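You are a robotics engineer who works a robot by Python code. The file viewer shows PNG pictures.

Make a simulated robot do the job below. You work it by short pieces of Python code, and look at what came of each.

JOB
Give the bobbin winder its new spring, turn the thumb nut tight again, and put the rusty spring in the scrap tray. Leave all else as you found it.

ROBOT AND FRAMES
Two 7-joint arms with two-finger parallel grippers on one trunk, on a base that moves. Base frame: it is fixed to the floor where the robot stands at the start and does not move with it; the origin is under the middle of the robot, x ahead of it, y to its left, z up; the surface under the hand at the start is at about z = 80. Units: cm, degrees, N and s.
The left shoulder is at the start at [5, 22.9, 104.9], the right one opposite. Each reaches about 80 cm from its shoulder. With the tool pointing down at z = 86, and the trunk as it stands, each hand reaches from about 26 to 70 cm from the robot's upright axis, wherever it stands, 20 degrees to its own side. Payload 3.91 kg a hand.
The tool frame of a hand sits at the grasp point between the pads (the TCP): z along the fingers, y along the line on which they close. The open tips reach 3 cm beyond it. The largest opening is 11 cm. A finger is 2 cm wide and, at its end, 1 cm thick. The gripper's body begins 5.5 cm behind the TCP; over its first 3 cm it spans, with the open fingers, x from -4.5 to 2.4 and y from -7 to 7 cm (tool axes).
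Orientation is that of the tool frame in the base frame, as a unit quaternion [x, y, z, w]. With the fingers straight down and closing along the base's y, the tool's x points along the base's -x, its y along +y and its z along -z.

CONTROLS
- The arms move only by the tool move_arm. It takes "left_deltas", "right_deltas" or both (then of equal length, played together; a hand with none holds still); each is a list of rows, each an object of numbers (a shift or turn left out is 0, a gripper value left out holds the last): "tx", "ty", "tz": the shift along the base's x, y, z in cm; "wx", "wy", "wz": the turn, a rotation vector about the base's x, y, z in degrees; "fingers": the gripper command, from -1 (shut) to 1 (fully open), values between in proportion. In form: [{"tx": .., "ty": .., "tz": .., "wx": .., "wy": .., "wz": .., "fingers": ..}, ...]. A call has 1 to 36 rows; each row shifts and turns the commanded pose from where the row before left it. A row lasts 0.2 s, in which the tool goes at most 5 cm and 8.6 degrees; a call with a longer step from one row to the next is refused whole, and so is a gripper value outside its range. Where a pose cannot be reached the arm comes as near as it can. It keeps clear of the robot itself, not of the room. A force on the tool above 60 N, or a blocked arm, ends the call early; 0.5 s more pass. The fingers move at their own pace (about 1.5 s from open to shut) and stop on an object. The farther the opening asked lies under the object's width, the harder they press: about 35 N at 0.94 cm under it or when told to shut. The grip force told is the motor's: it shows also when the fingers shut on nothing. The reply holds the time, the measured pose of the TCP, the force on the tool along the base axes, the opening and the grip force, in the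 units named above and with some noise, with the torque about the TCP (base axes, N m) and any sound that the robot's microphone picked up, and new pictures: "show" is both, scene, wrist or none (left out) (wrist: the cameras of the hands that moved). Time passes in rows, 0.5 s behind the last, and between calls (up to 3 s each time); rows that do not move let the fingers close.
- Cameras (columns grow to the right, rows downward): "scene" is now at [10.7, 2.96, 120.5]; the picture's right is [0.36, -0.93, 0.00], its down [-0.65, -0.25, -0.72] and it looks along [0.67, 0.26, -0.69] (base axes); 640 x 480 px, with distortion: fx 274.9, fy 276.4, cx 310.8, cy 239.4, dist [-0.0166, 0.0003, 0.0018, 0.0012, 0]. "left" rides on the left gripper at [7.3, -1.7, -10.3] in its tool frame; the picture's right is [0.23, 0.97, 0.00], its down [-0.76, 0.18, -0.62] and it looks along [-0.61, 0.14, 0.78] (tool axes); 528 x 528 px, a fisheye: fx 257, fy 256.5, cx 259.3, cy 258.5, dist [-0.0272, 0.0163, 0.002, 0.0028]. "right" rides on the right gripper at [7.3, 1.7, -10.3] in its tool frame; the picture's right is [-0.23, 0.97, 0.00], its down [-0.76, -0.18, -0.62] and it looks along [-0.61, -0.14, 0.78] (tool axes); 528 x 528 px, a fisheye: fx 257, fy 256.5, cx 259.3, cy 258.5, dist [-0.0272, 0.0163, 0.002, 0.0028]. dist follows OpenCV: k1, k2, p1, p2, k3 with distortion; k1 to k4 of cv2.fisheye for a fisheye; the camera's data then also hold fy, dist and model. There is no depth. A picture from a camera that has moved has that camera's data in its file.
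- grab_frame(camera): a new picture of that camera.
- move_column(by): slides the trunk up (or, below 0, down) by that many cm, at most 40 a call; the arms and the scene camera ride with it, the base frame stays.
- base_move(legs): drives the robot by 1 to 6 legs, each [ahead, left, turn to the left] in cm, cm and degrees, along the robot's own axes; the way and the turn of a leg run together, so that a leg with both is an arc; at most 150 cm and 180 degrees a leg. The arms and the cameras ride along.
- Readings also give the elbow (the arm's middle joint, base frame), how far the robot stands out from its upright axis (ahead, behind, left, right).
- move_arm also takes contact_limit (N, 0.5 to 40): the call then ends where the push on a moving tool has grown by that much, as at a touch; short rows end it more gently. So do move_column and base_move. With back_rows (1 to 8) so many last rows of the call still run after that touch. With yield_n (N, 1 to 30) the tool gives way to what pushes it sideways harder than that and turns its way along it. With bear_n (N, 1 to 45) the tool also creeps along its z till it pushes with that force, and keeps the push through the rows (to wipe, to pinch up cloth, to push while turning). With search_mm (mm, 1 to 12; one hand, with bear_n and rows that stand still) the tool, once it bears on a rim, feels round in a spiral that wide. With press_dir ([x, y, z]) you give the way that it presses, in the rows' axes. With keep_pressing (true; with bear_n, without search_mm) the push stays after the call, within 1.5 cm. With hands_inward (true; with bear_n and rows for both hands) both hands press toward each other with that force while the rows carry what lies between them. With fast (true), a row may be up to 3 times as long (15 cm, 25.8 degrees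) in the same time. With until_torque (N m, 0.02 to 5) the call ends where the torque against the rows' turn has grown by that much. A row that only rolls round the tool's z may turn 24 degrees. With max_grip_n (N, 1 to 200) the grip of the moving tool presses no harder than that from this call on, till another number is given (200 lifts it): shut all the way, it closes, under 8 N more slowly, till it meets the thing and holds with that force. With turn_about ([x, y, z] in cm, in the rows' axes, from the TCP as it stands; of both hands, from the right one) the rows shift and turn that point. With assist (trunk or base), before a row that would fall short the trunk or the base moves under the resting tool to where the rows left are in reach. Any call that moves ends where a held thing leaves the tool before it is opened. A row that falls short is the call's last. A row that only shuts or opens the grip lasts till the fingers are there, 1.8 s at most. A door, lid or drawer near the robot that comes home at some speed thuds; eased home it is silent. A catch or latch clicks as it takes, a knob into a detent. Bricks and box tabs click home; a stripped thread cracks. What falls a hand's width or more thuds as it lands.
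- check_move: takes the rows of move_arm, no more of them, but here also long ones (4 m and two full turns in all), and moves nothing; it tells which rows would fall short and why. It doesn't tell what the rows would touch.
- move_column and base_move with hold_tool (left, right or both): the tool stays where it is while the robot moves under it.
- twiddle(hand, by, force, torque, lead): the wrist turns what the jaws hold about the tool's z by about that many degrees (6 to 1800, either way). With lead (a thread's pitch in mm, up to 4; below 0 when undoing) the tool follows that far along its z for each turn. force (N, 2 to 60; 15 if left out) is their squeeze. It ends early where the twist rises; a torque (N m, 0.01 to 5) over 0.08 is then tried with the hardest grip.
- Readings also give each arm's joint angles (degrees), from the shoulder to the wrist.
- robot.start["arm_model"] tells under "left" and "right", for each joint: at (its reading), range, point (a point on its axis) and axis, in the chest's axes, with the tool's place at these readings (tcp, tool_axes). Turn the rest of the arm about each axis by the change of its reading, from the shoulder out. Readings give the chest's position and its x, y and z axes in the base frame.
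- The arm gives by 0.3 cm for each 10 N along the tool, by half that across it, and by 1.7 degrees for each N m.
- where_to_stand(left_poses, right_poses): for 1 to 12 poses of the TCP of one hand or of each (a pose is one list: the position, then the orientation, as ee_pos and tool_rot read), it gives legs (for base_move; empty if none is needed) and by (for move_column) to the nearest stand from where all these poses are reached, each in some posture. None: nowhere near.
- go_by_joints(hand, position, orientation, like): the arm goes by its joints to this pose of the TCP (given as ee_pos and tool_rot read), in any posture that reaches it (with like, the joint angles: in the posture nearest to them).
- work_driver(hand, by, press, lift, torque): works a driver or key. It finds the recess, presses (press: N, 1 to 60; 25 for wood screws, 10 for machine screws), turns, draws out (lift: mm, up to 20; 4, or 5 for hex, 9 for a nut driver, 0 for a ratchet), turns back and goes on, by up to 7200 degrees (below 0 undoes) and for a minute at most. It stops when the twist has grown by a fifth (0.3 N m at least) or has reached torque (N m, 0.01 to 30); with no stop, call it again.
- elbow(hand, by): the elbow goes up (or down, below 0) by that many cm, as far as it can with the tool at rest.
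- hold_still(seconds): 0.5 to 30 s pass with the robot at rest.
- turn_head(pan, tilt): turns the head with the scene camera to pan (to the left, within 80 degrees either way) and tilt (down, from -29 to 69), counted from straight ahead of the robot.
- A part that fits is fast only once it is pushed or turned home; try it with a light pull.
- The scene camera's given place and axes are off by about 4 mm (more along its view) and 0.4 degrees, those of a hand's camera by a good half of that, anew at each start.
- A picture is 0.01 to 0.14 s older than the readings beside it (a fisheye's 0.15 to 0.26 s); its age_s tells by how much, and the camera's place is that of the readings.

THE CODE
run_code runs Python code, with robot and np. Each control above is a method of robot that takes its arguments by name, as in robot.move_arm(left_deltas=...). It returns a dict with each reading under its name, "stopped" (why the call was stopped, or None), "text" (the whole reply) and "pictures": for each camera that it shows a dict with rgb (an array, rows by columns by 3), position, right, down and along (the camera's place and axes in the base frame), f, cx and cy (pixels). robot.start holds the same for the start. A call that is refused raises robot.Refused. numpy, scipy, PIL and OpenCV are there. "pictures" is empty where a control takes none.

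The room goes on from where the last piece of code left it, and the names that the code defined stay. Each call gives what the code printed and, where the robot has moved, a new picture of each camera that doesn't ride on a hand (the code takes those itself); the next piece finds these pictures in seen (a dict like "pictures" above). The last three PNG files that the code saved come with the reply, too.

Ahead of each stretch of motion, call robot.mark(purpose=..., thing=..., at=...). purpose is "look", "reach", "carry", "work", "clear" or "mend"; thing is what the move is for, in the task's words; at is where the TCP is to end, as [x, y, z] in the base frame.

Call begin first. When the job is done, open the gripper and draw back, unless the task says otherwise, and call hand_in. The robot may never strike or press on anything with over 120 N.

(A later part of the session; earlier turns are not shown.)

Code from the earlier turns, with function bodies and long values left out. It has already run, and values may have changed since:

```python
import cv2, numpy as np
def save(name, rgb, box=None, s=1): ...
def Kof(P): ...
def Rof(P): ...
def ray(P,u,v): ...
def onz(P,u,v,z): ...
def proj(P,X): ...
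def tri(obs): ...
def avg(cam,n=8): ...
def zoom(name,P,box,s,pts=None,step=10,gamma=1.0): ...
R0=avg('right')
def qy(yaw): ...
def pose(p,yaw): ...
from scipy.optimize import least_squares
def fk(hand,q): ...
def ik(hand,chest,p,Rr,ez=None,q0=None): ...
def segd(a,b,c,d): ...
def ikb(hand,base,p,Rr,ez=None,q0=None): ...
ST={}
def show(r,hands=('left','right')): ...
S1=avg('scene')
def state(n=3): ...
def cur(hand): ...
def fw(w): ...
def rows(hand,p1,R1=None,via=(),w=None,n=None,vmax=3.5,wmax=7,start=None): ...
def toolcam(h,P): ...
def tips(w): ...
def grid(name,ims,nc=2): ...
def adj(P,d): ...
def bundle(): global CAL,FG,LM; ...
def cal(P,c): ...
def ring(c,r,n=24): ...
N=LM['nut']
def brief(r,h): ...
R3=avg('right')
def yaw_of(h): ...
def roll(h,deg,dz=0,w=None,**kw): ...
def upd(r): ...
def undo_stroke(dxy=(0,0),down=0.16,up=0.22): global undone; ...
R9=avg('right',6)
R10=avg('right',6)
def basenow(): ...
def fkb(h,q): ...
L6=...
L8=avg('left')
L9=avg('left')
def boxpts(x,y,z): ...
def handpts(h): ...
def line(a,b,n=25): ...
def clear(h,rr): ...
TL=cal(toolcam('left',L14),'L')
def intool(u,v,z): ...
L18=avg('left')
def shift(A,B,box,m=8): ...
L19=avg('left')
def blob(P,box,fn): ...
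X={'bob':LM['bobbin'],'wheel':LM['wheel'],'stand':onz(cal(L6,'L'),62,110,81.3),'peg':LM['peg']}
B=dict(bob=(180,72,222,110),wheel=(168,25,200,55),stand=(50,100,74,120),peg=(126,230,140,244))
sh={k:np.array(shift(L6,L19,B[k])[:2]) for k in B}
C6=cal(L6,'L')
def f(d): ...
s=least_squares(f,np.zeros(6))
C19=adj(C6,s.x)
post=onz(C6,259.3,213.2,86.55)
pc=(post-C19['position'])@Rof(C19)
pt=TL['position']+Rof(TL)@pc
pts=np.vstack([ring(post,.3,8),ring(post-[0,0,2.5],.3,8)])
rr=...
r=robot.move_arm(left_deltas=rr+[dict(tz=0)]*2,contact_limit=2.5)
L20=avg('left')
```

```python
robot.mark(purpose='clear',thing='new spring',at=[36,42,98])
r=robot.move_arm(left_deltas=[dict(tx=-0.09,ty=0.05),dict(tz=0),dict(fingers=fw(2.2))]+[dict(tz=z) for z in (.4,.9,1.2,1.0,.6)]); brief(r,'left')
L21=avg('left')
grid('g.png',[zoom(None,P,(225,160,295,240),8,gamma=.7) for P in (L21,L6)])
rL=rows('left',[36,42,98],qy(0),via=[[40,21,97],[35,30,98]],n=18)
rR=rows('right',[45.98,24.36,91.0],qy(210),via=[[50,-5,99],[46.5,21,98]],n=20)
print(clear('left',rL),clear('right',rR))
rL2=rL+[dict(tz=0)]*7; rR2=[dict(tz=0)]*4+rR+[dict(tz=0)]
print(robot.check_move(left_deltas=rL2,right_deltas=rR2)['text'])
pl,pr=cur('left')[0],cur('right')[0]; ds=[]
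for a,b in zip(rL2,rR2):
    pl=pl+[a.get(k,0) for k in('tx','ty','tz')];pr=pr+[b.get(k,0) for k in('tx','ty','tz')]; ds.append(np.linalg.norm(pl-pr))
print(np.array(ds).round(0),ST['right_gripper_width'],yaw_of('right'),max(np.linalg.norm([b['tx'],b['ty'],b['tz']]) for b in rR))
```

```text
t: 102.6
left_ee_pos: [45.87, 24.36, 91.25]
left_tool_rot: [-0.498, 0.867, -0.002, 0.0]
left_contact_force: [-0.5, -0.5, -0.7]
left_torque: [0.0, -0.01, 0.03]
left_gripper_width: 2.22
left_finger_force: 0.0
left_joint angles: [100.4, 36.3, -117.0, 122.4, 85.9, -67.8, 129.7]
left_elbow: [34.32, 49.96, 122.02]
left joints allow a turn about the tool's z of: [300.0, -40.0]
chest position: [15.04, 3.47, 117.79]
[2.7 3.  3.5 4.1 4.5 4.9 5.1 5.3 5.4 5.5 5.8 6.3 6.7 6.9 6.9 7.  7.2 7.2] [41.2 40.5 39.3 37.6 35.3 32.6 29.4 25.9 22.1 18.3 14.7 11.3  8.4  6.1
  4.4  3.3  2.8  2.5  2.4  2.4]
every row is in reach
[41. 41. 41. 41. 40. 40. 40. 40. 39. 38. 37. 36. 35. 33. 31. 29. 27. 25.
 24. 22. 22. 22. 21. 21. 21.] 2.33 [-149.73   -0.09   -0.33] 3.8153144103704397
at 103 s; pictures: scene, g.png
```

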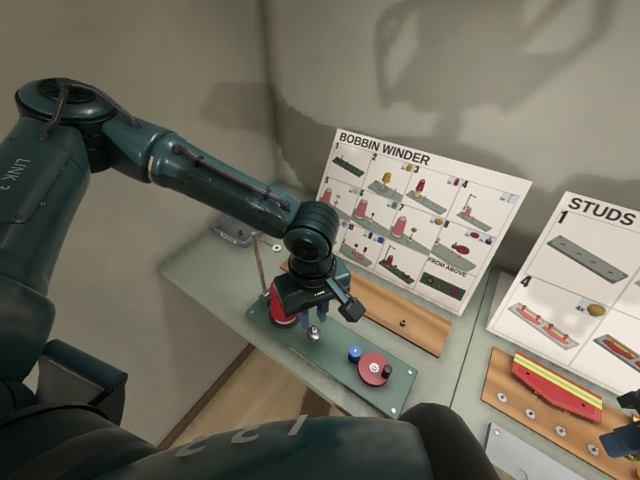

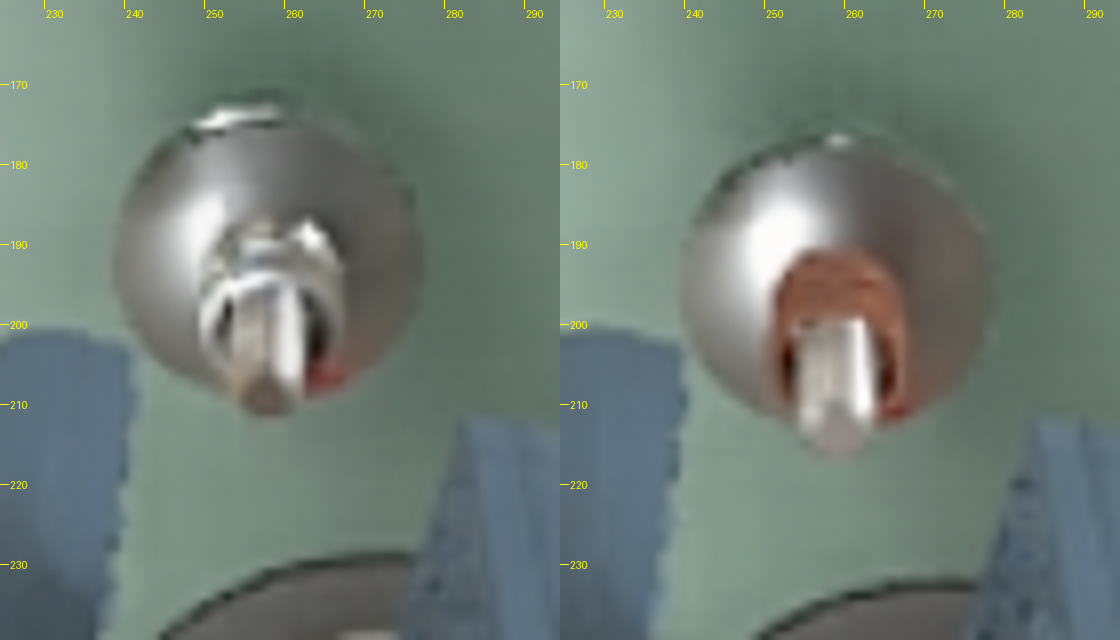

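```python
robot.mark(purpose='carry',thing='thumb nut',at=[45.98,24.36,88.9])
r=robot.move_arm(left_deltas=rL2,right_deltas=rR2); show(r)
R11=avg('right'); L22=avg('left')
grid('g.png',[zoom(None,R11,(215,150,310,250),6,gamma=.6),zoom(None,R10,(215,150,310,250),6,gamma=.6)])
u,v=proj(cal(L22,'L'),[46,24.3,86])[0].astype(int); zoom('l.png',L22,(u-45,v-45,u+45,v+45),10,gamma=.7)
```

```text
t: 107.7
left_ee_pos: [36.33, 41.99, 98.12]
left_tool_rot: [-0.002, 1.0, -0.002, -0.001]
left_contact_force: [-0.3, -0.1, -0.1]
left_torque: [0.0, 0.0, 0.0]
left_gripper_width: 2.22
left_finger_force: 0.1
left_joint angles: [117.0, 84.1, -120.1, 135.2, 89.8, -85.8, 35.6]
left_elbow: [10.95, 57.83, 119.24]
right_ee_pos: [46.0, 24.44, 90.93]
right_tool_rot: [0.966, 0.26, 0.0, -0.002]
right_contact_force: [-0.5, -0.2, 0.2]
right_torque: [0.01, -0.02, -0.02]
right_gripper_width: 2.33
right_finger_force: 20.1
right_joint angles: [78.6, -5.5, -93.2, 87.3, 78.6, -87.3, -101.8]
right_elbow: [53.25, -4.57, 111.71]
left joints allow a turn about the tool's z of: [200.0, -130.0]
right joints allow a turn about the tool's z of: [290.0, -70.0]
trunk travel left (down, up): [-39.9, 10.4]
robot x, y, heading: [15.07, 3.4, 15.1]
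stands out: [45.3, 29.5, 60.0, 29.5]
chest position: [14.99, 3.43, 118.03]
chest axes: [[0.9658, 0.2594, 0.0], [-0.2594, 0.9658, 0.0], [0.0, 0.0, 1.0]]
head pan, tilt: [20.8, 43.8]
at 108 s; pictures: scene, g.png, l.png
```

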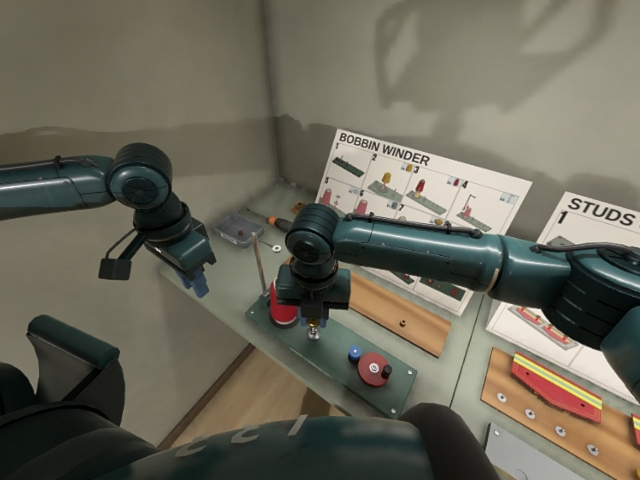

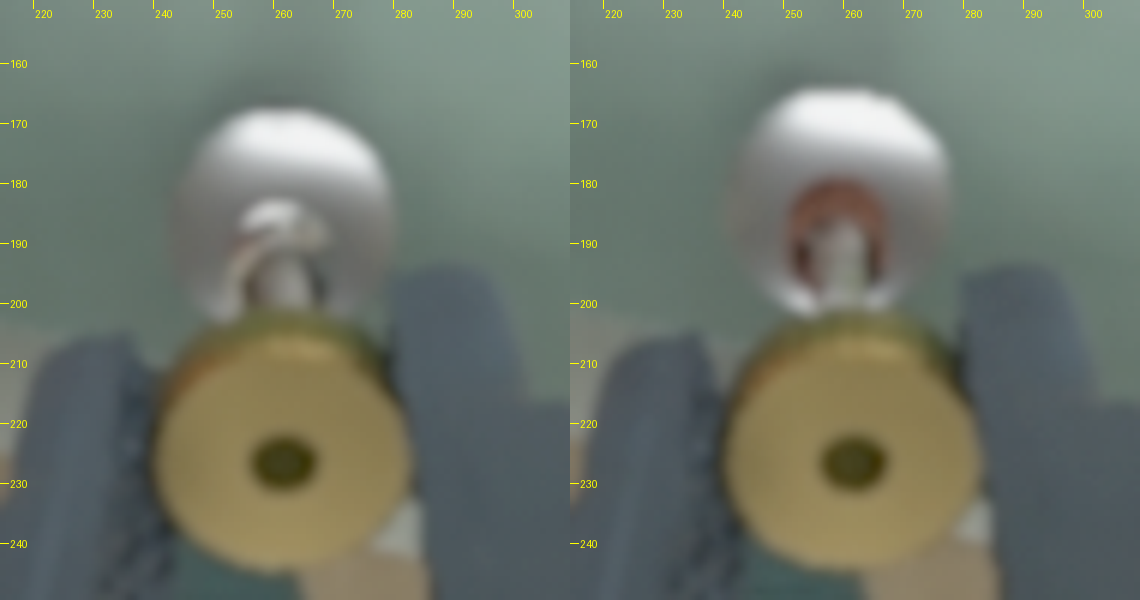

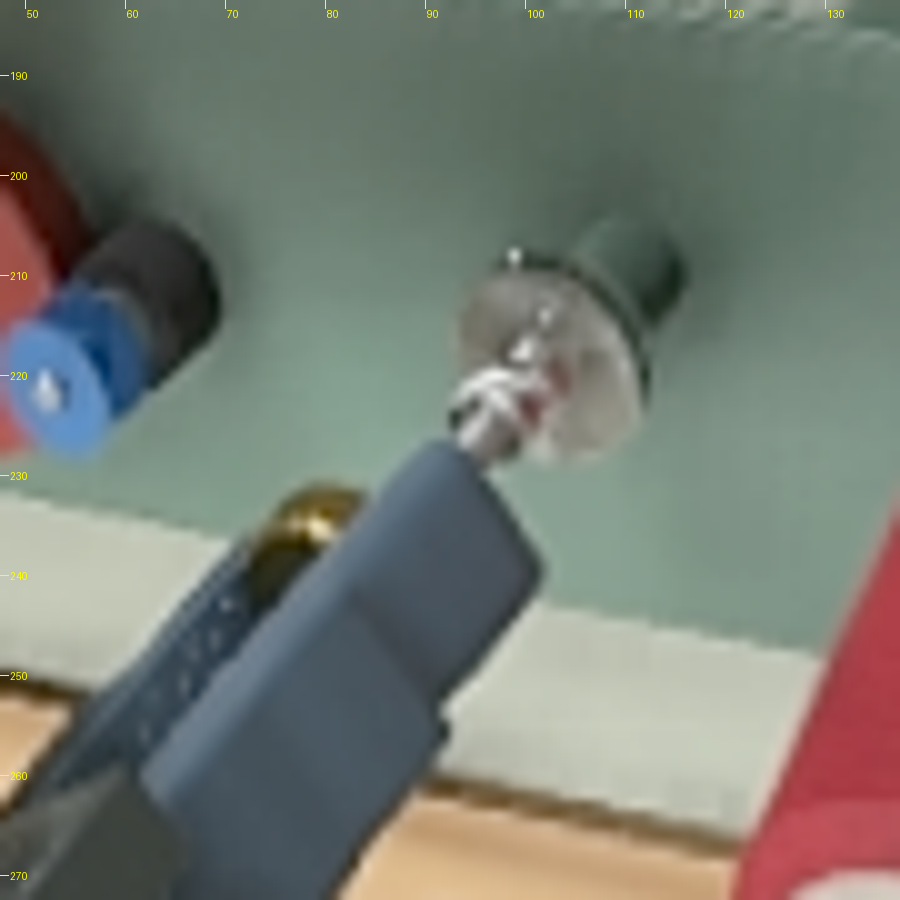

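```python
rr=[dict(tx=-0.01,ty=-0.05,tz=-0.25),dict(ty=-0.03,tz=-0.3),dict(tz=-0.25)]+[dict(tz=-0.12)]*12
r=robot.move_arm(right_deltas=rr+[dict(tz=0)]*2,contact_limit=4); brief(r,'right')
R12=avg('right'); L23=avg('left')
grid('g.png',[zoom(None,R12,(215,150,310,250),6,gamma=.6),zoom(None,R9,(215,150,310,250),6,gamma=.6)])
```

```text
t: 111.3
right_ee_pos: [45.95, 24.33, 88.98]
right_tool_rot: [0.966, 0.26, 0.0, -0.002]
right_contact_force: [1.1, 0.7, 2.0]
right_mean force: [1.36, 0.73, 3.45]
right_torque: [-0.01, -0.05, -0.02]
right_gripper_width: 2.33
right_finger_force: 20.5
right_joint angles: [76.7, -5.7, -94.9, 86.1, 76.8, -85.5, -102.3]
right_elbow: [53.22, -4.76, 110.57]
right joints allow a turn about the tool's z of: [290.0, -70.0]
chest position: [14.99, 3.43, 118.03]
at 111 s; pictures: scene, g.png
```

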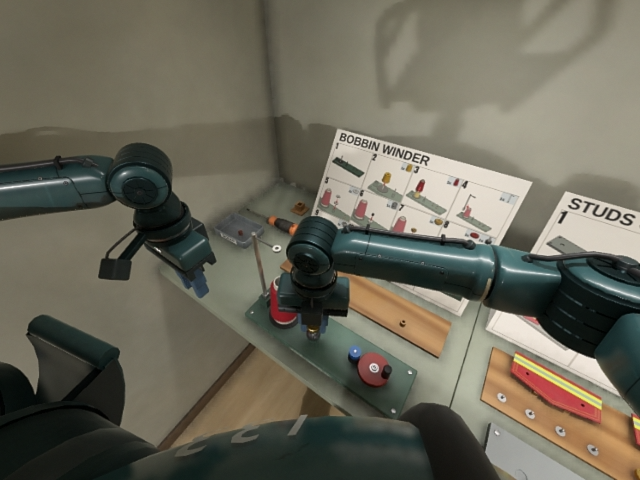

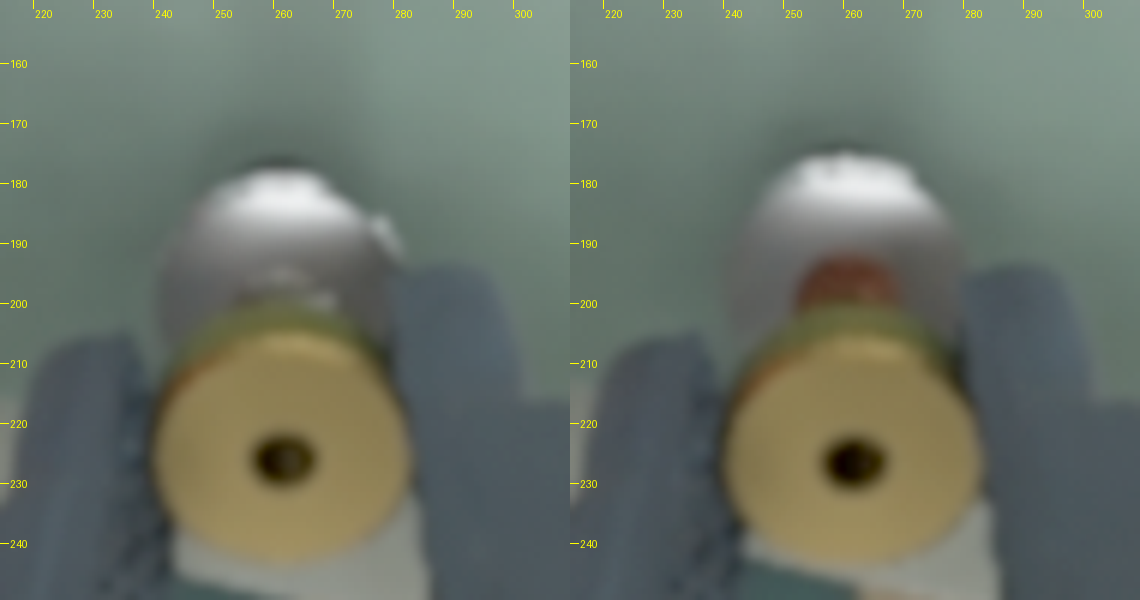

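```python
robot.mark(purpose='work',thing='thumb nut',at=[45.98,24.36,88.5])
r=robot.move_arm(right_deltas=[dict(wz=-200/10,tz=-0.008) for _ in range(10)]+[dict(tz=0)]*2,until_torque=0.2); brief(r,'right'); print(yaw_of('right'))
done=200
R13=avg('right',4); L24=avg('left',4)
if not r['stopped']:
    r=robot.move_arm(right_deltas=[dict(tz=0.13)]*3+[dict(tz=0)]*3); brief(r,'right')
grid('g.png',[zoom(None,R13,(215,160,310,250),6,gamma=.6),zoom(None,L24,(65,195,125,255),9,gamma=.6)])
```

```text
t: 113.8
right_ee_pos: [45.85, 24.26, 88.76]
right_tool_rot: [-0.087, 0.996, -0.001, -0.001]
right_contact_force: [-1.2, -0.3, 4.9]
right_mean force: [-0.72, -1.11, 4.26]
right_torque: [0.0, -0.03, 0.03]
right_gripper_width: 2.33
right_finger_force: 20.2
right_joint angles: [60.3, -6.7, -78.7, 86.0, 59.0, -101.2, 91.7]
right_elbow: [50.33, -5.01, 103.04]
right joints allow a turn about the tool's z of: [90.0, -270.0]
chest position: [14.96, 3.42, 118.04]
[ 9.98  0.1  -0.12]
t: 115.1
right_ee_pos: [45.86, 24.26, 88.76]
right_tool_rot: [-0.086, 0.996, -0.001, -0.002]
right_contact_force: [-3.0, 1.0, -4.5]
right_mean force: [-2.66, 0.67, -4.85]
right_torque: [0.08, 0.0, 0.02]
right_gripper_width: 2.33
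right_finger_force: 20.0
right_joint angles: [60.3, -6.6, -78.6, 86.1, 59.1, -101.2, 91.7]
right_elbow: [50.33, -5.01, 103.04]
right joints allow a turn about the tool's z of: [90.0, -270.0]
chest position: [14.99, 3.45, 118.03]
at 115 s; pictures: scene, g.png
```

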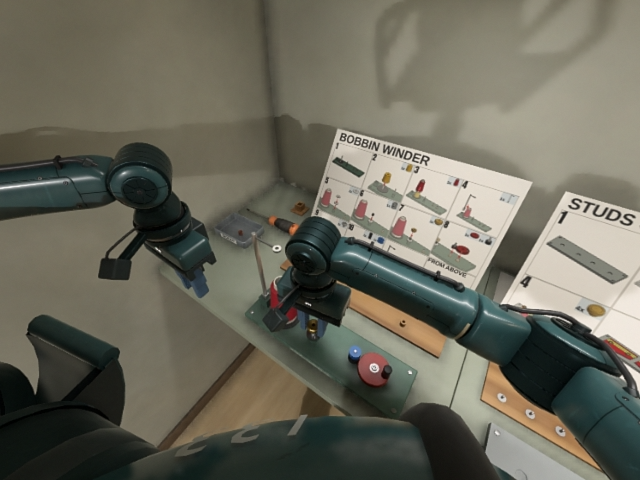

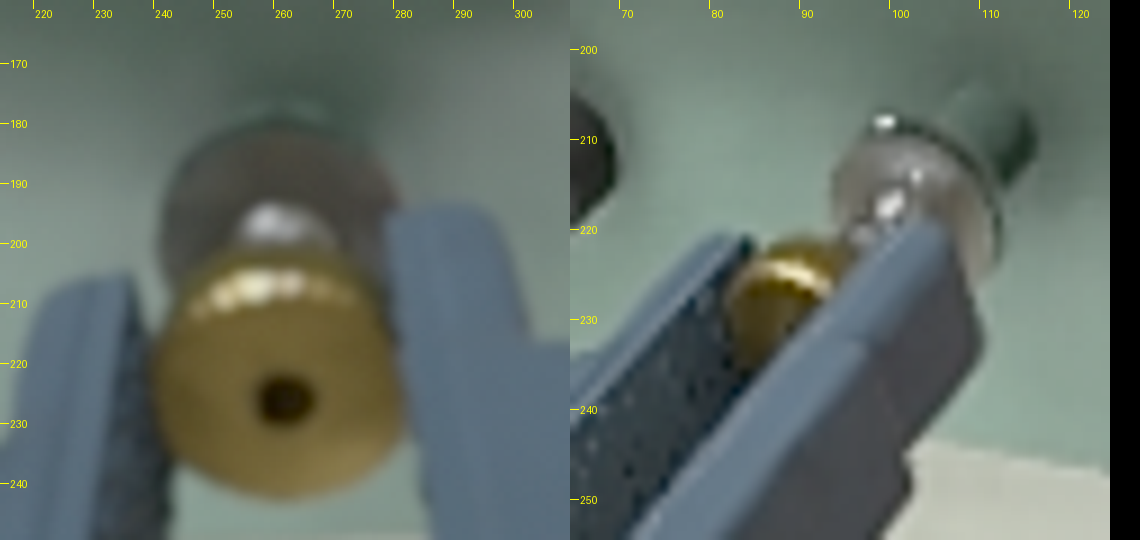

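```python
def do_stroke(pre=0.0):
    global done
    back=([dict(tz=pre)] if pre else [])+[dict(fingers=fw(3.3))]+[dict(wz=200/9) for _ in range(9)]+[dict(fingers=-1)]
    r=robot.move_arm(right_deltas=back,max_grip_n=30); upd(r)
    if r['stopped']: print(r['text']); return r
    y0=yaw_of('right')[0]%360
    r=robot.move_arm(right_deltas=[dict(wz=-200/12,tz=-0.056/12) for _ in range(12)]+[dict(tz=0)]*2,until_torque=0.15); upd(r)
    done+=y0-yaw_of('right')[0]%360
    print(round(done),r['t'],r['stopped'],r['right_ee_pos'],yaw_of('right'),r['right_gripper_width'],r['right_finger_force'],r.get('right_mean force'),r['right_torque'],[l for l in r['text'].split('\n') if 'sound' in l or 'heard' in l])
    return r
ims=[]
for i in range(5):
    r=do_stroke(-0.2 if i==0 else 0)
    ims.append(zoom(None,avg('right',4),(225,170,300,255),5,gamma=.6))
    if r['stopped']: break
grid('g.png',ims,3)
```

```text
400 121.7 None [45.87, 24.33, 88.74] [ 9.98  0.23 -0.02] 2.38 27.7 [-3.64, -0.2, -0.47] [-0.03, 0.0, 0.03] []
601 128.0 None [46.0, 24.36, 88.77] [ 9.52  0.   -0.  ] 2.38 26.6 [1.74, 1.88, -0.04] [0.15, -0.07, 0.02] []
801 134.3 None [45.98, 24.32, 88.85] [9.63 0.02 0.23] 2.35 26.7 [-0.09, 0.05, -0.33] [0.0, 0.04, -0.03] []
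1001 140.8 None [45.9, 24.28, 88.82] [ 9.63  0.34 -0.03] 2.39 27.2 [-2.84, 0.19, -0.11] [0.0, 0.02, 0.02] []
1202 147.1 None [45.8, 24.32, 88.82] [ 9.4   0.1  -0.12] 2.38 27.2 [-1.83, 2.34, 0.25] [-0.03, 0.0, 0.04] []
at 147 s; pictures: scene, g.png
```

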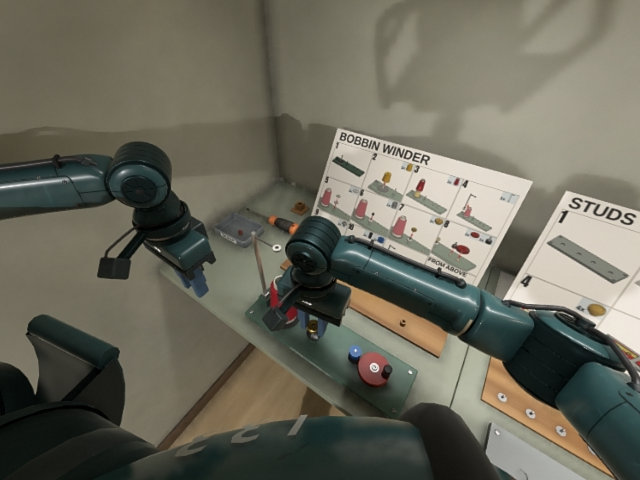

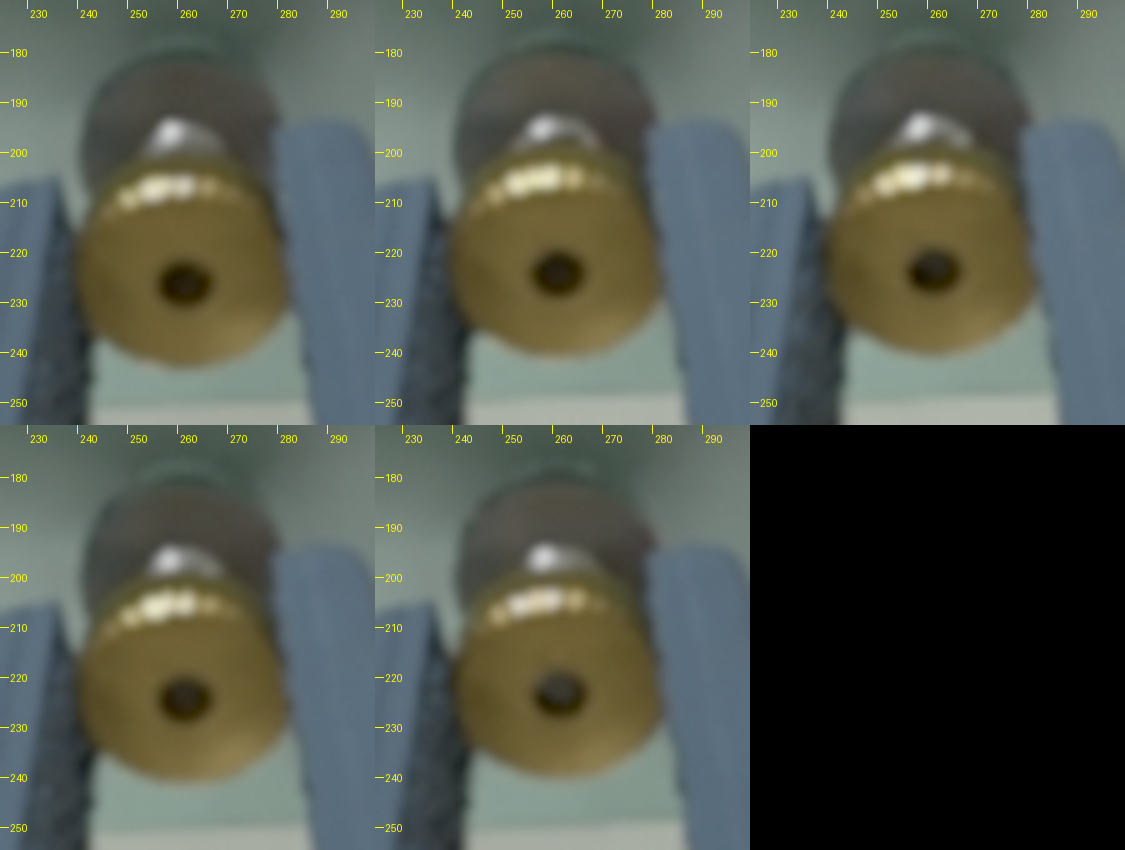

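```python
def slow_stroke(dz=0):
    global done
    r=robot.move_arm(right_deltas=[dict(fingers=fw(3.3))]+[dict(wz=200/9,tz=dz/9) for _ in range(9)]+[dict(fingers=-1)],max_grip_n=40); upd(r)
    if r['stopped']: print(r['text']); return r
    y0=yaw_of('right')[0]%360
    r=robot.move_arm(right_deltas=[dict(wz=-8,tz=-0.056/25) for _ in range(25)]+[dict(tz=0)]*2,until_torque=0.2); brief(r,'right')
    done+=y0-yaw_of('right')[0]%360; print(done,yaw_of('right')); return r
r=slow_stroke(-0.25)
R14=avg('right',4)
grid('g.png',[zoom(None,P,(225,170,300,255),7,gamma=.6) for P in (R14,R3)])
```

```text
t: 156.0
right_ee_pos: [45.97, 24.31, 88.49]
right_tool_rot: [-0.082, 0.997, 0.001, -0.001]
right_contact_force: [-2.9, 2.9, 0.8]
right_mean force: [-1.79, 2.16, -0.13]
right_torque: [-0.02, -0.04, 0.01]
right_gripper_width: 2.34
right_finger_force: 34.6
right_joint angles: [62.1, -6.1, -80.7, 85.9, 61.1, -99.0, 93.0]
right_elbow: [50.75, -5.32, 103.7]
right joints allow a turn about the tool's z of: [90.0, -270.0]
chest position: [14.98, 3.61, 117.88]
1402.3123698088211 [9.4  0.12 0.1 ]
at 156 s; pictures: scene, g.png
```

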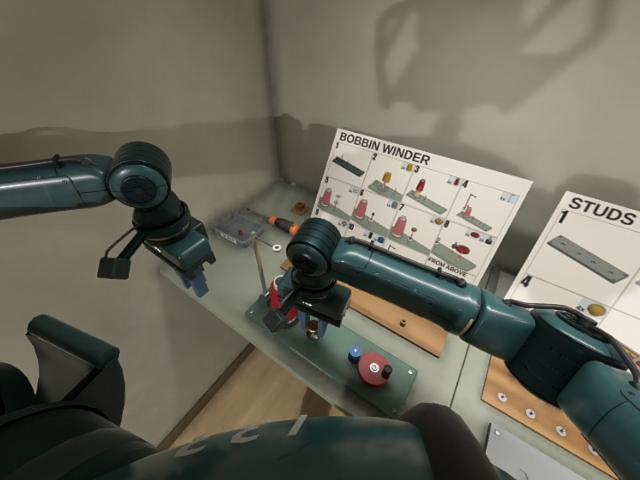

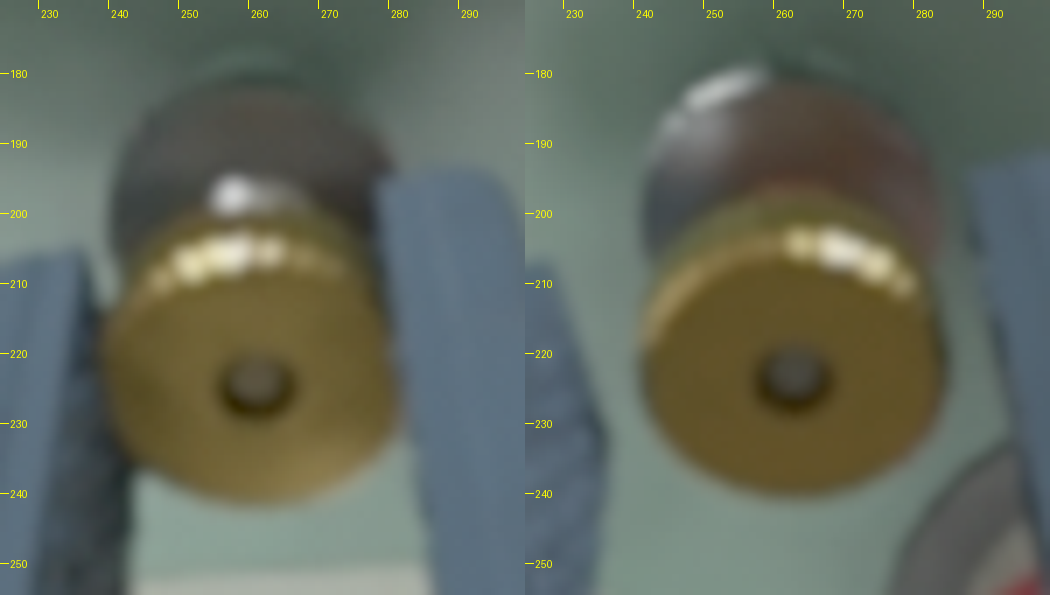

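```python
r=robot.move_arm(right_deltas=[dict(fingers=fw(3.3))]+[dict(wz=160/7) for _ in range(7)]+[dict(fingers=-1)],max_grip_n=40); upd(r)
y0=yaw_of('right')[0]%360
r=robot.move_arm(right_deltas=[dict(wz=-6,tz=-0.0017) for _ in range(26)]+[dict(tz=0)]*2,until_torque=0.2); brief(r,'right')
done+=y0-yaw_of('right')[0]%360; print(done,yaw_of('right'))
R15=avg('right',4)
grid('g.png',[zoom(None,P,(225,170,300,255),7,gamma=.6) for P in (R15,R3)])
```

```text
t: 162.5
right_ee_pos: [45.89, 24.41, 88.7]
right_tool_rot: [0.79, -0.614, 0.002, -0.001]
right_contact_force: [-0.7, 1.0, 0.3]
right_torque: [-0.03, 0.02, -0.14]
right_gripper_width: 2.33
right_finger_force: 35.1
right_joint angles: [70.8, -5.6, -89.4, 85.9, 70.7, -91.1, 2.0]
right_elbow: [52.49, -4.99, 107.8]
right joints allow a turn about the tool's z of: [190.0, -170.0]
chest position: [15.06, 3.55, 117.93]
stopped in row 12 (right hand): the torque grew by the amount asked; the commanded pose is now the measured one
1467.8097841818621 [104.29  -0.25  -0.05]
at 162 s; pictures: scene, g.png
```

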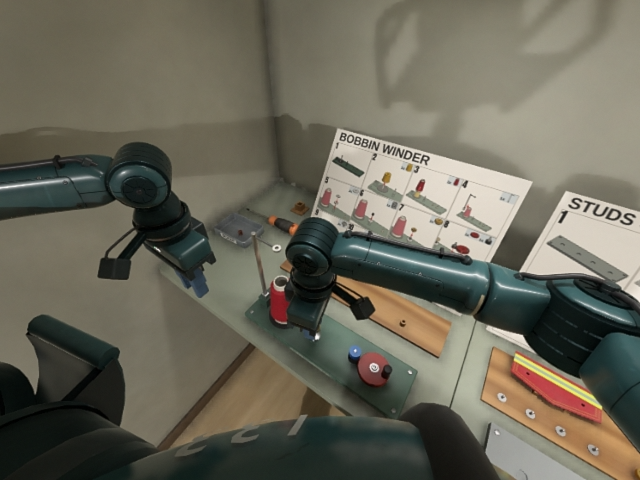

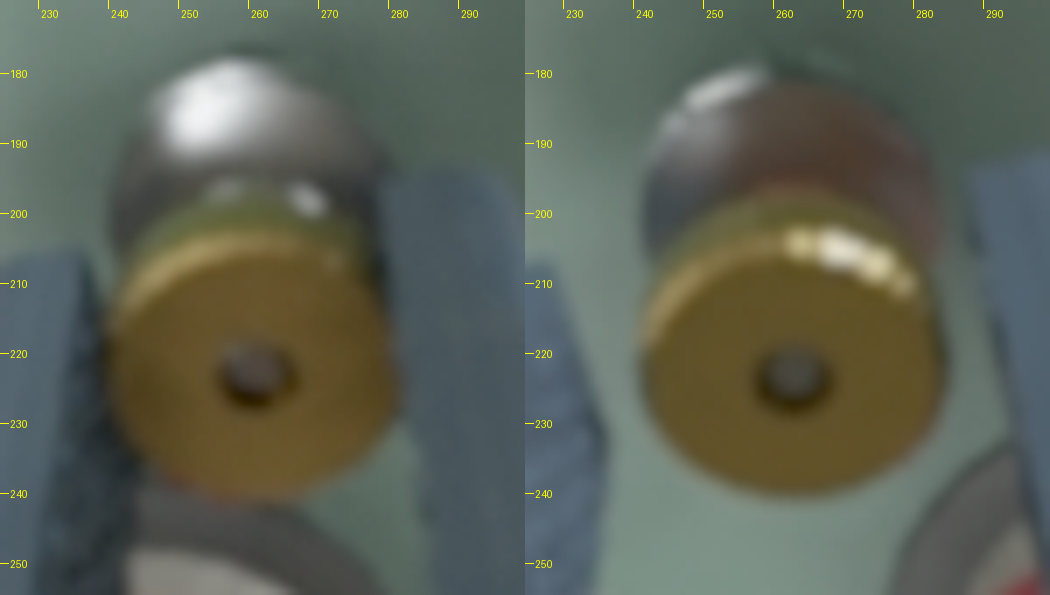

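```python
r=robot.move_arm(right_deltas=[dict(wz=-0.6) for _ in range(25)]+[dict(tz=0)]*2,until_torque=0.42); brief(r,'right'); print(yaw_of('right'))
```

```text
t: 173.1
right_ee_pos: [45.89, 24.42, 88.69]
right_tool_rot: [-0.706, 0.708, -0.001, 0.0]
right_contact_force: [0.6, 0.3, 0.1]
right_mean force: [0.0, 0.46, 0.07]
right_torque: [0.01, -0.02, 0.15]
right_gripper_width: 2.34
right_finger_force: 35.4
right_joint angles: [69.4, -5.7, -88.1, 85.9, 69.1, -92.5, 16.0]
right_elbow: [52.3, -4.97, 107.01]
right joints allow a turn about the tool's z of: [170.0, -190.0]
chest position: [15.08, 3.56, 117.93]
[89.84 -0.08 -0.08]
at 173 s; pictures: scene
```

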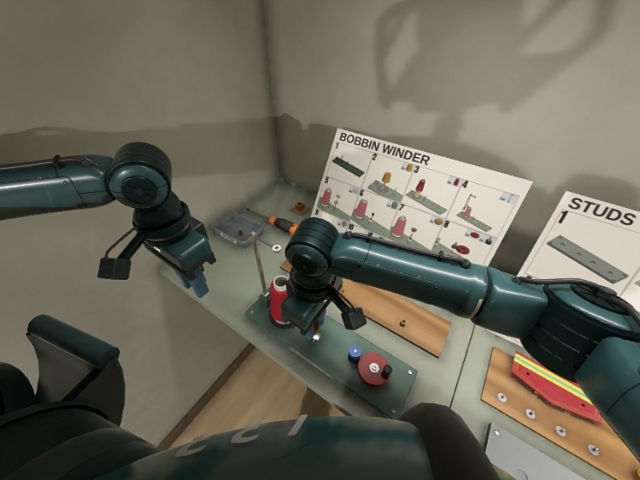

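```python
R16=avg('right',6)
r=robot.twiddle(hand='right',by=70,force=35,torque=0.4,lead=1.0); brief(r,'right'); print(yaw_of('right'))
R17=avg('right',6); L25=avg('left',6)
grid('g.png',[zoom(None,P,(225,170,300,255),7,gamma=.6) for P in (R16,R17,R3)]+[zoom(None,L25,(65,195,125,255),8.7,gamma=.6)])
```

```text
t: 178.0
right_ee_pos: [46.04, 24.4, 88.83]
right_tool_rot: [-0.17, 0.985, -0.003, -0.001]
right_contact_force: [1.1, 1.1, -0.1]
right_mean force: [0.55, -0.3, 0.59]
right_torque: [-0.05, -0.01, -0.02]
right_gripper_width: 3.67
right_finger_force: 0.1
right_joint angles: [53.0, -8.6, -71.4, 85.8, 49.8, -107.4, 77.2]
right_elbow: [47.94, -4.64, 100.16]
chest position: [15.06, 3.55, 117.94]
fingers rolled: 70.0
strokes: 2
[19.58  0.05 -0.36]
at 178 s; pictures: scene, g.png
```

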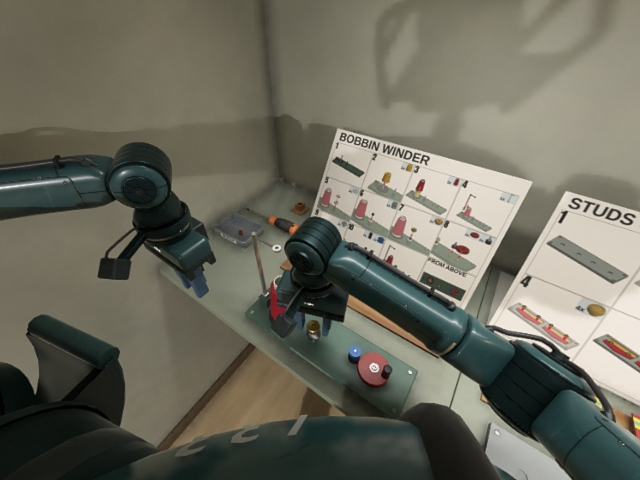

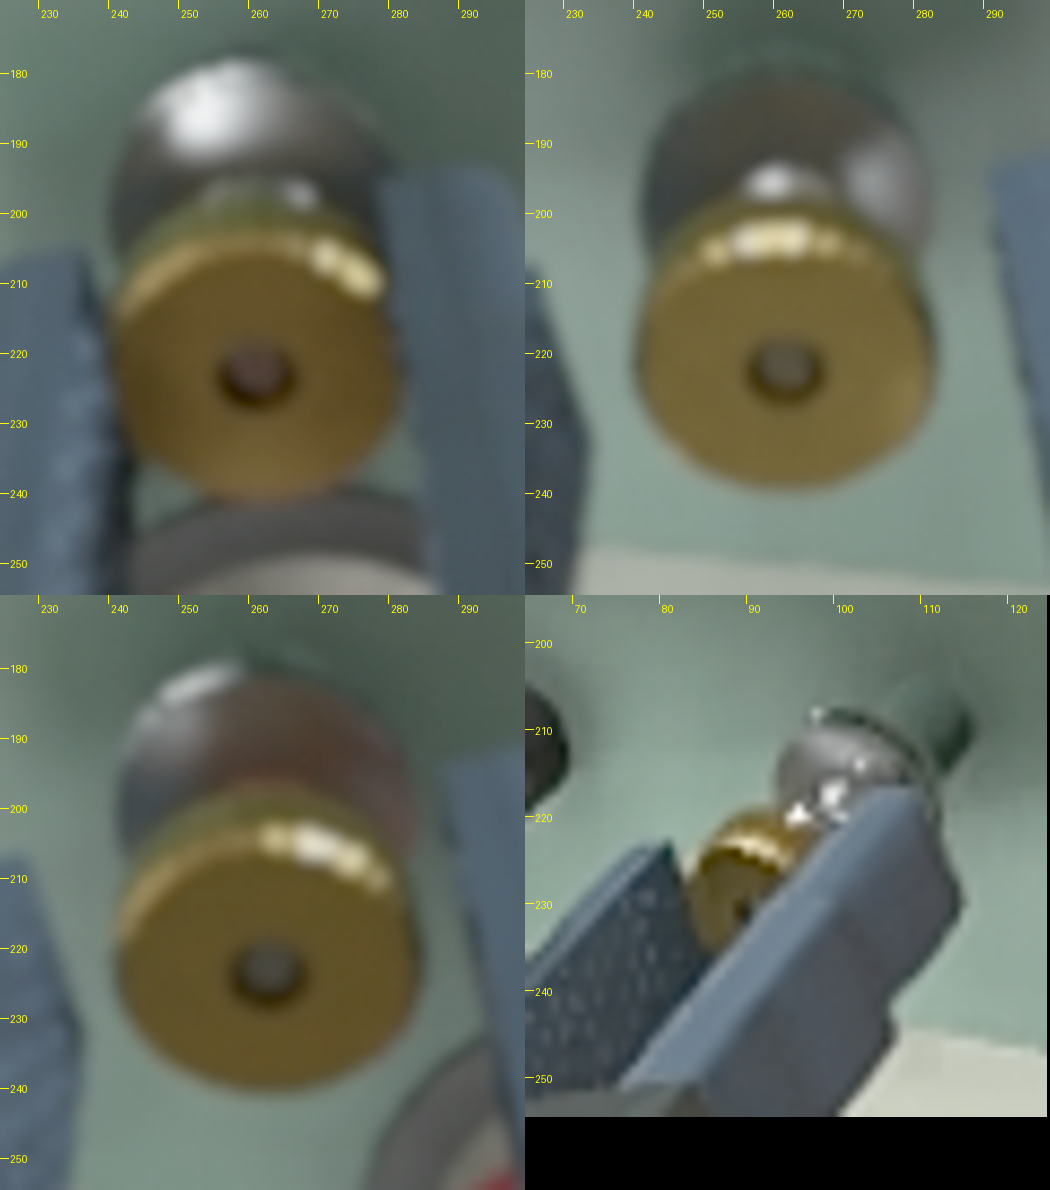

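```python
print(r['text'][-400:], r['stopped'])
r=robot.move_arm(right_deltas=[dict(tz=-0.3),dict(fingers=-1),dict(tz=0),dict(tz=0)],max_grip_n=200); upd(r); print(r['right_finger_force'],r['right_gripper_width'],r['right_torque'],yaw_of('right'))
A=avg('right',8)
r=robot.move_arm(right_deltas=[dict(wz=-1.5)]*5+[dict(tz=0)]*2,until_torque=0.45); brief(r,'right'); print(yaw_of('right'))
Bb=avg('right',8)
grid('g.png',[zoom(None,P,(235,192,288,245),11) for P in (A,Bb)],1)
```

```text
1
right_joint angles: [53.0, -8.6, -71.4, 85.8, 49.8, -107.4, 77.2]
right_elbow: [47.94, -4.64, 100.16]
trunk travel left (down, up): [-39.9, 10.4]
robot x, y, heading: [15.07, 3.4, 15.1]
stands out: [39.9, 29.5, 60.0, 29.5]
chest position: [15.06, 3.55, 117.94]
chest axes: [[0.9658, 0.2593, 0.0], [-0.2593, 0.9658, 0.0], [0.0, 0.0, 1.0]]
head pan, tilt: [20.8, 43.8]
fingers rolled: 70.0
strokes: 2 None
34.9 2.36 [-0.04, 0.03, -0.01] [19.81  0.07 -0.25]
t: 181.5
right_ee_pos: [45.96, 24.34, 88.63]
right_tool_rot: [-0.111, 0.994, -0.002, 0.002]
right_contact_force: [0.8, -2.5, 5.3]
right_mean force: [1.24, -2.34, 5.04]
right_torque: [-0.06, -0.04, 0.24]
right_gripper_width: 2.35
right_finger_force: 34.5
right_joint angles: [58.7, -7.1, -77.5, 85.8, 56.7, -102.3, 88.0]
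right_elbow: [49.67, -4.89, 102.39]
right joints allow a turn about the tool's z of: [90.0, -270.0]
chest position: [15.05, 3.51, 117.91]
[12.74 -0.25 -0.2 ]
at 182 s; pictures: scene, g.png
```

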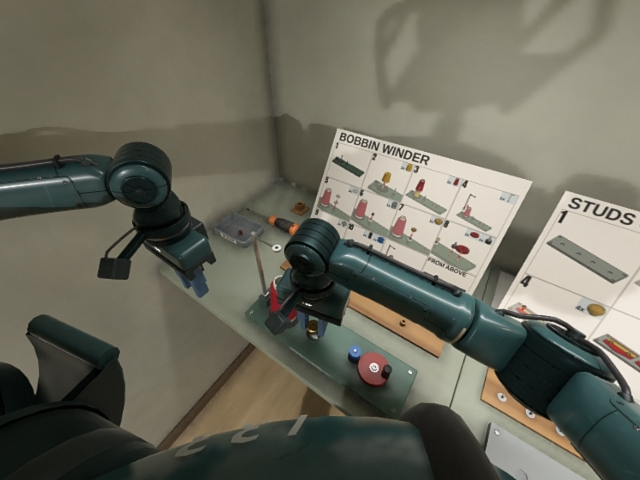

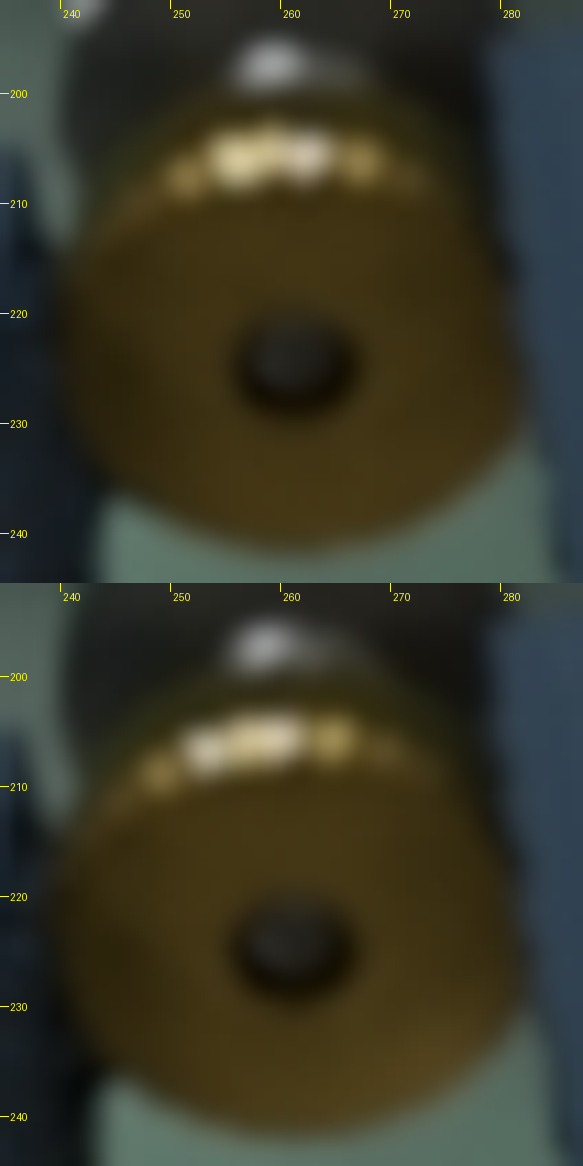

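```python
robot.mark(purpose='clear',thing='thumb nut',at=[50,0,102])
rr=rows('right',[50,0,102],via=[[46,24,99]],vmax=3.5)
for x in rr[len(rr)//2:]: x['fingers']=1
rr=[dict(fingers=fw(3.8))]+rr
c=robot.check_move(right_deltas=rr); print(clear('right',rr),c['text'])
if 'every row' in c['text']:
    r=robot.move_arm(right_deltas=rr[:1]); upd(r); print(r['right_gripper_width'])
    r=robot.move_arm(right_deltas=rr[1:],left_deltas=[dict(fingers=1) for _ in rr[1:]]); show(r)
S9=avg('scene'); L26=avg('left'); R18=avg('right')
grid('g.png',[zoom(None,P,(200,190,460,420),3) for P in (S9,S1)])
ims=[]
for P,c in ((L26,'L'),(R18,'R'),(R0,'R')):
    u,v=proj(cal(P,c),[46.03,24.3,85])[0].astype(int); ims.append(zoom(None,cal(P,c),(u-30,v-30,u+30,v+30),8,ring(N,1.2,12),gamma=.8))
grid('l.png',ims,3)
```

```text
[ 1.6  1.9  2.1  1.5  1.9  2.7  4.1  6.1  8.7 11.8 15.1 18.4 21.5 24.
 25.7 26.3] every row is in reach
3.78
t: 185.9
left_ee_pos: [36.32, 42.03, 98.14]
left_tool_rot: [-0.002, 1.0, -0.002, -0.001]
left_contact_force: [-0.4, 0.0, -0.1]
left_torque: [0.02, 0.01, 0.01]
left_gripper_width: 10.96
left_finger_force: 0.1
left_joint angles: [117.1, 84.1, -120.0, 135.2, 89.9, -85.9, 35.5]
left_elbow: [10.52, 57.68, 119.22]
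right_ee_pos: [49.96, 0.09, 101.84]
right_tool_rot: [-0.106, 0.994, 0.0, 0.002]
right_contact_force: [-0.3, -0.4, 0.1]
right_torque: [0.0, 0.02, 0.03]
right_gripper_width: 10.97
right_finger_force: 0.0
right_joint angles: [84.8, 41.4, -78.3, 129.2, 92.0, -98.8, 90.4]
right_elbow: [54.44, -29.48, 116.18]
left joints allow a turn about the tool's z of: [200.0, -130.0]
right joints allow a turn about the tool's z of: [80.0, -260.0]
trunk travel left (down, up): [-39.8, 10.5]
robot x, y, heading: [15.07, 3.4, 15.1]
stands out: [37.3, 29.5, 60.0, 48.3]
chest position: [14.97, 3.55, 118.01]
chest axes: [[0.9658, 0.2594, 0.0], [-0.2594, 0.9658, 0.0], [0.0, 0.0, 1.0]]
head pan, tilt: [20.8, 43.8]
at 186 s; pictures: scene, g.png, l.png
```

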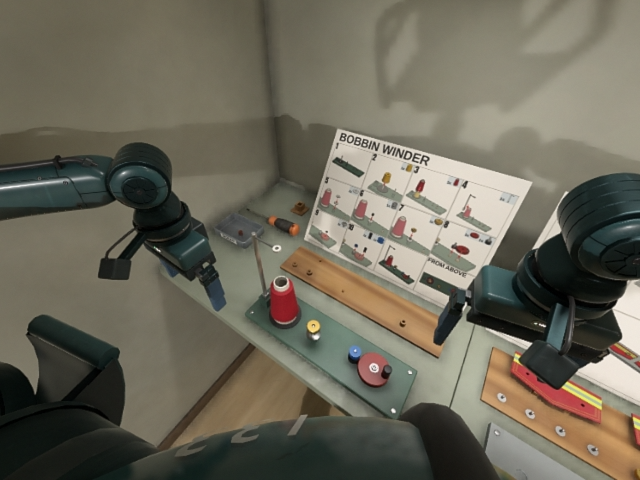

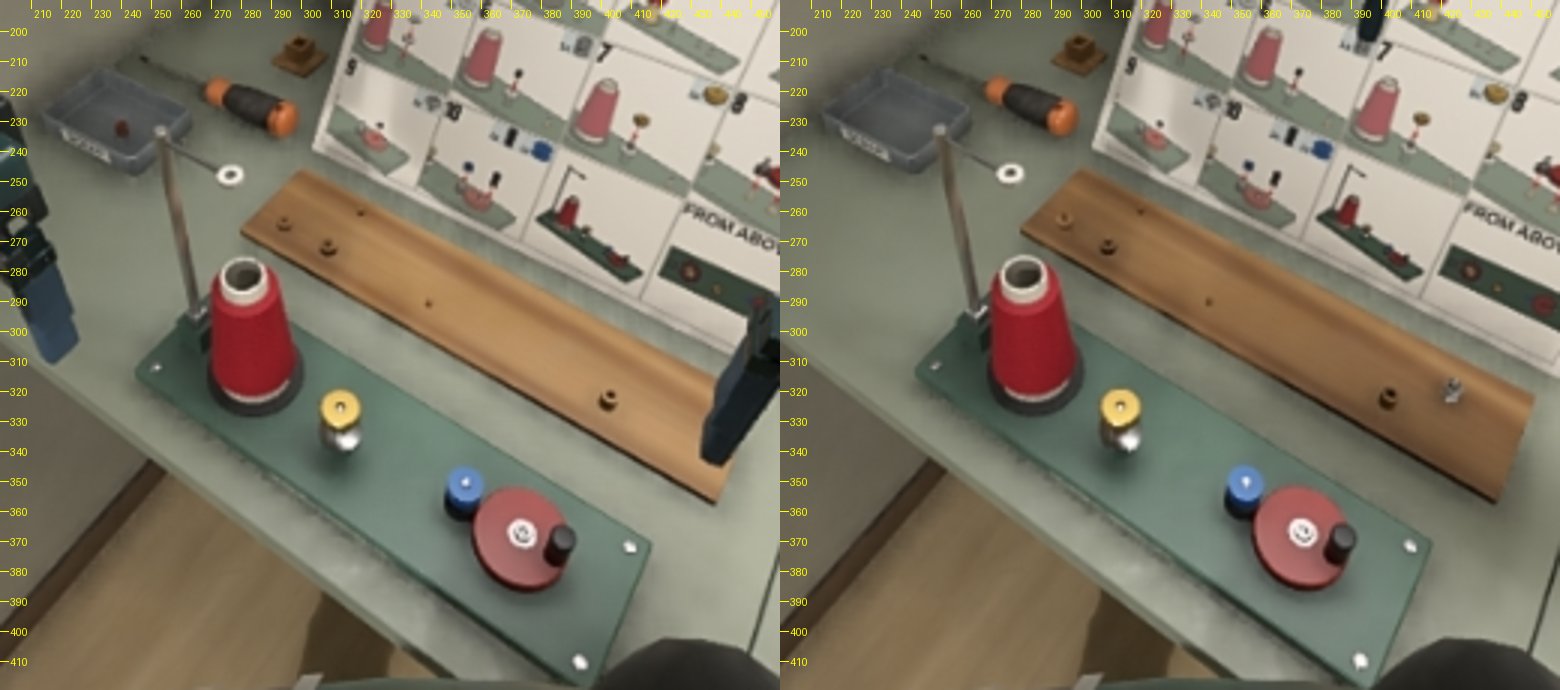

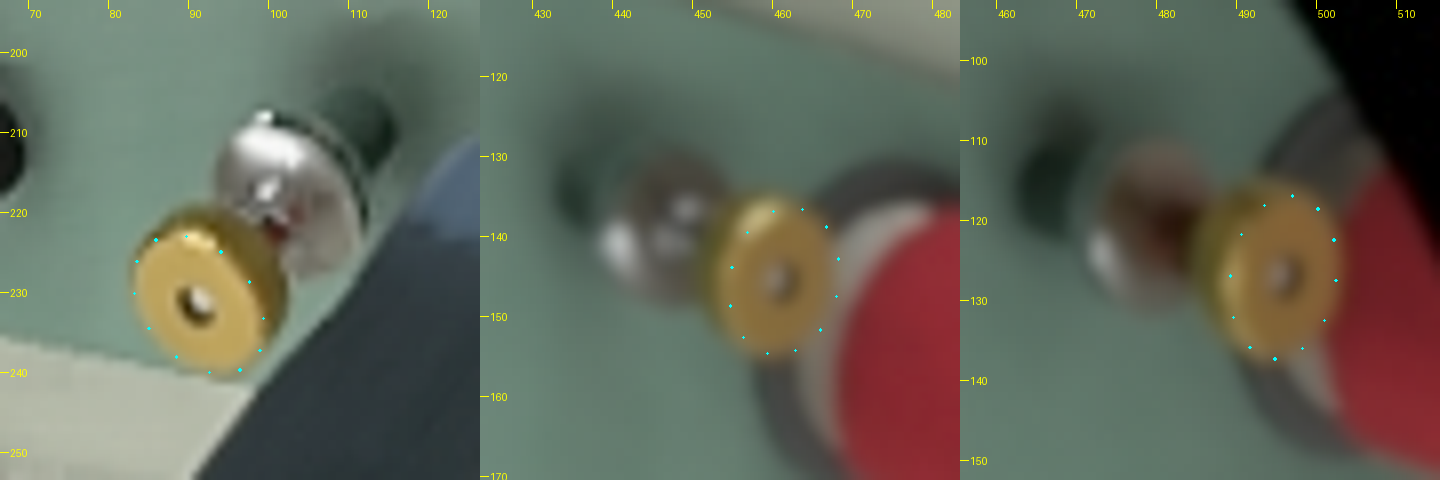

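Request:
hand_in()

```text
Handed in.
```

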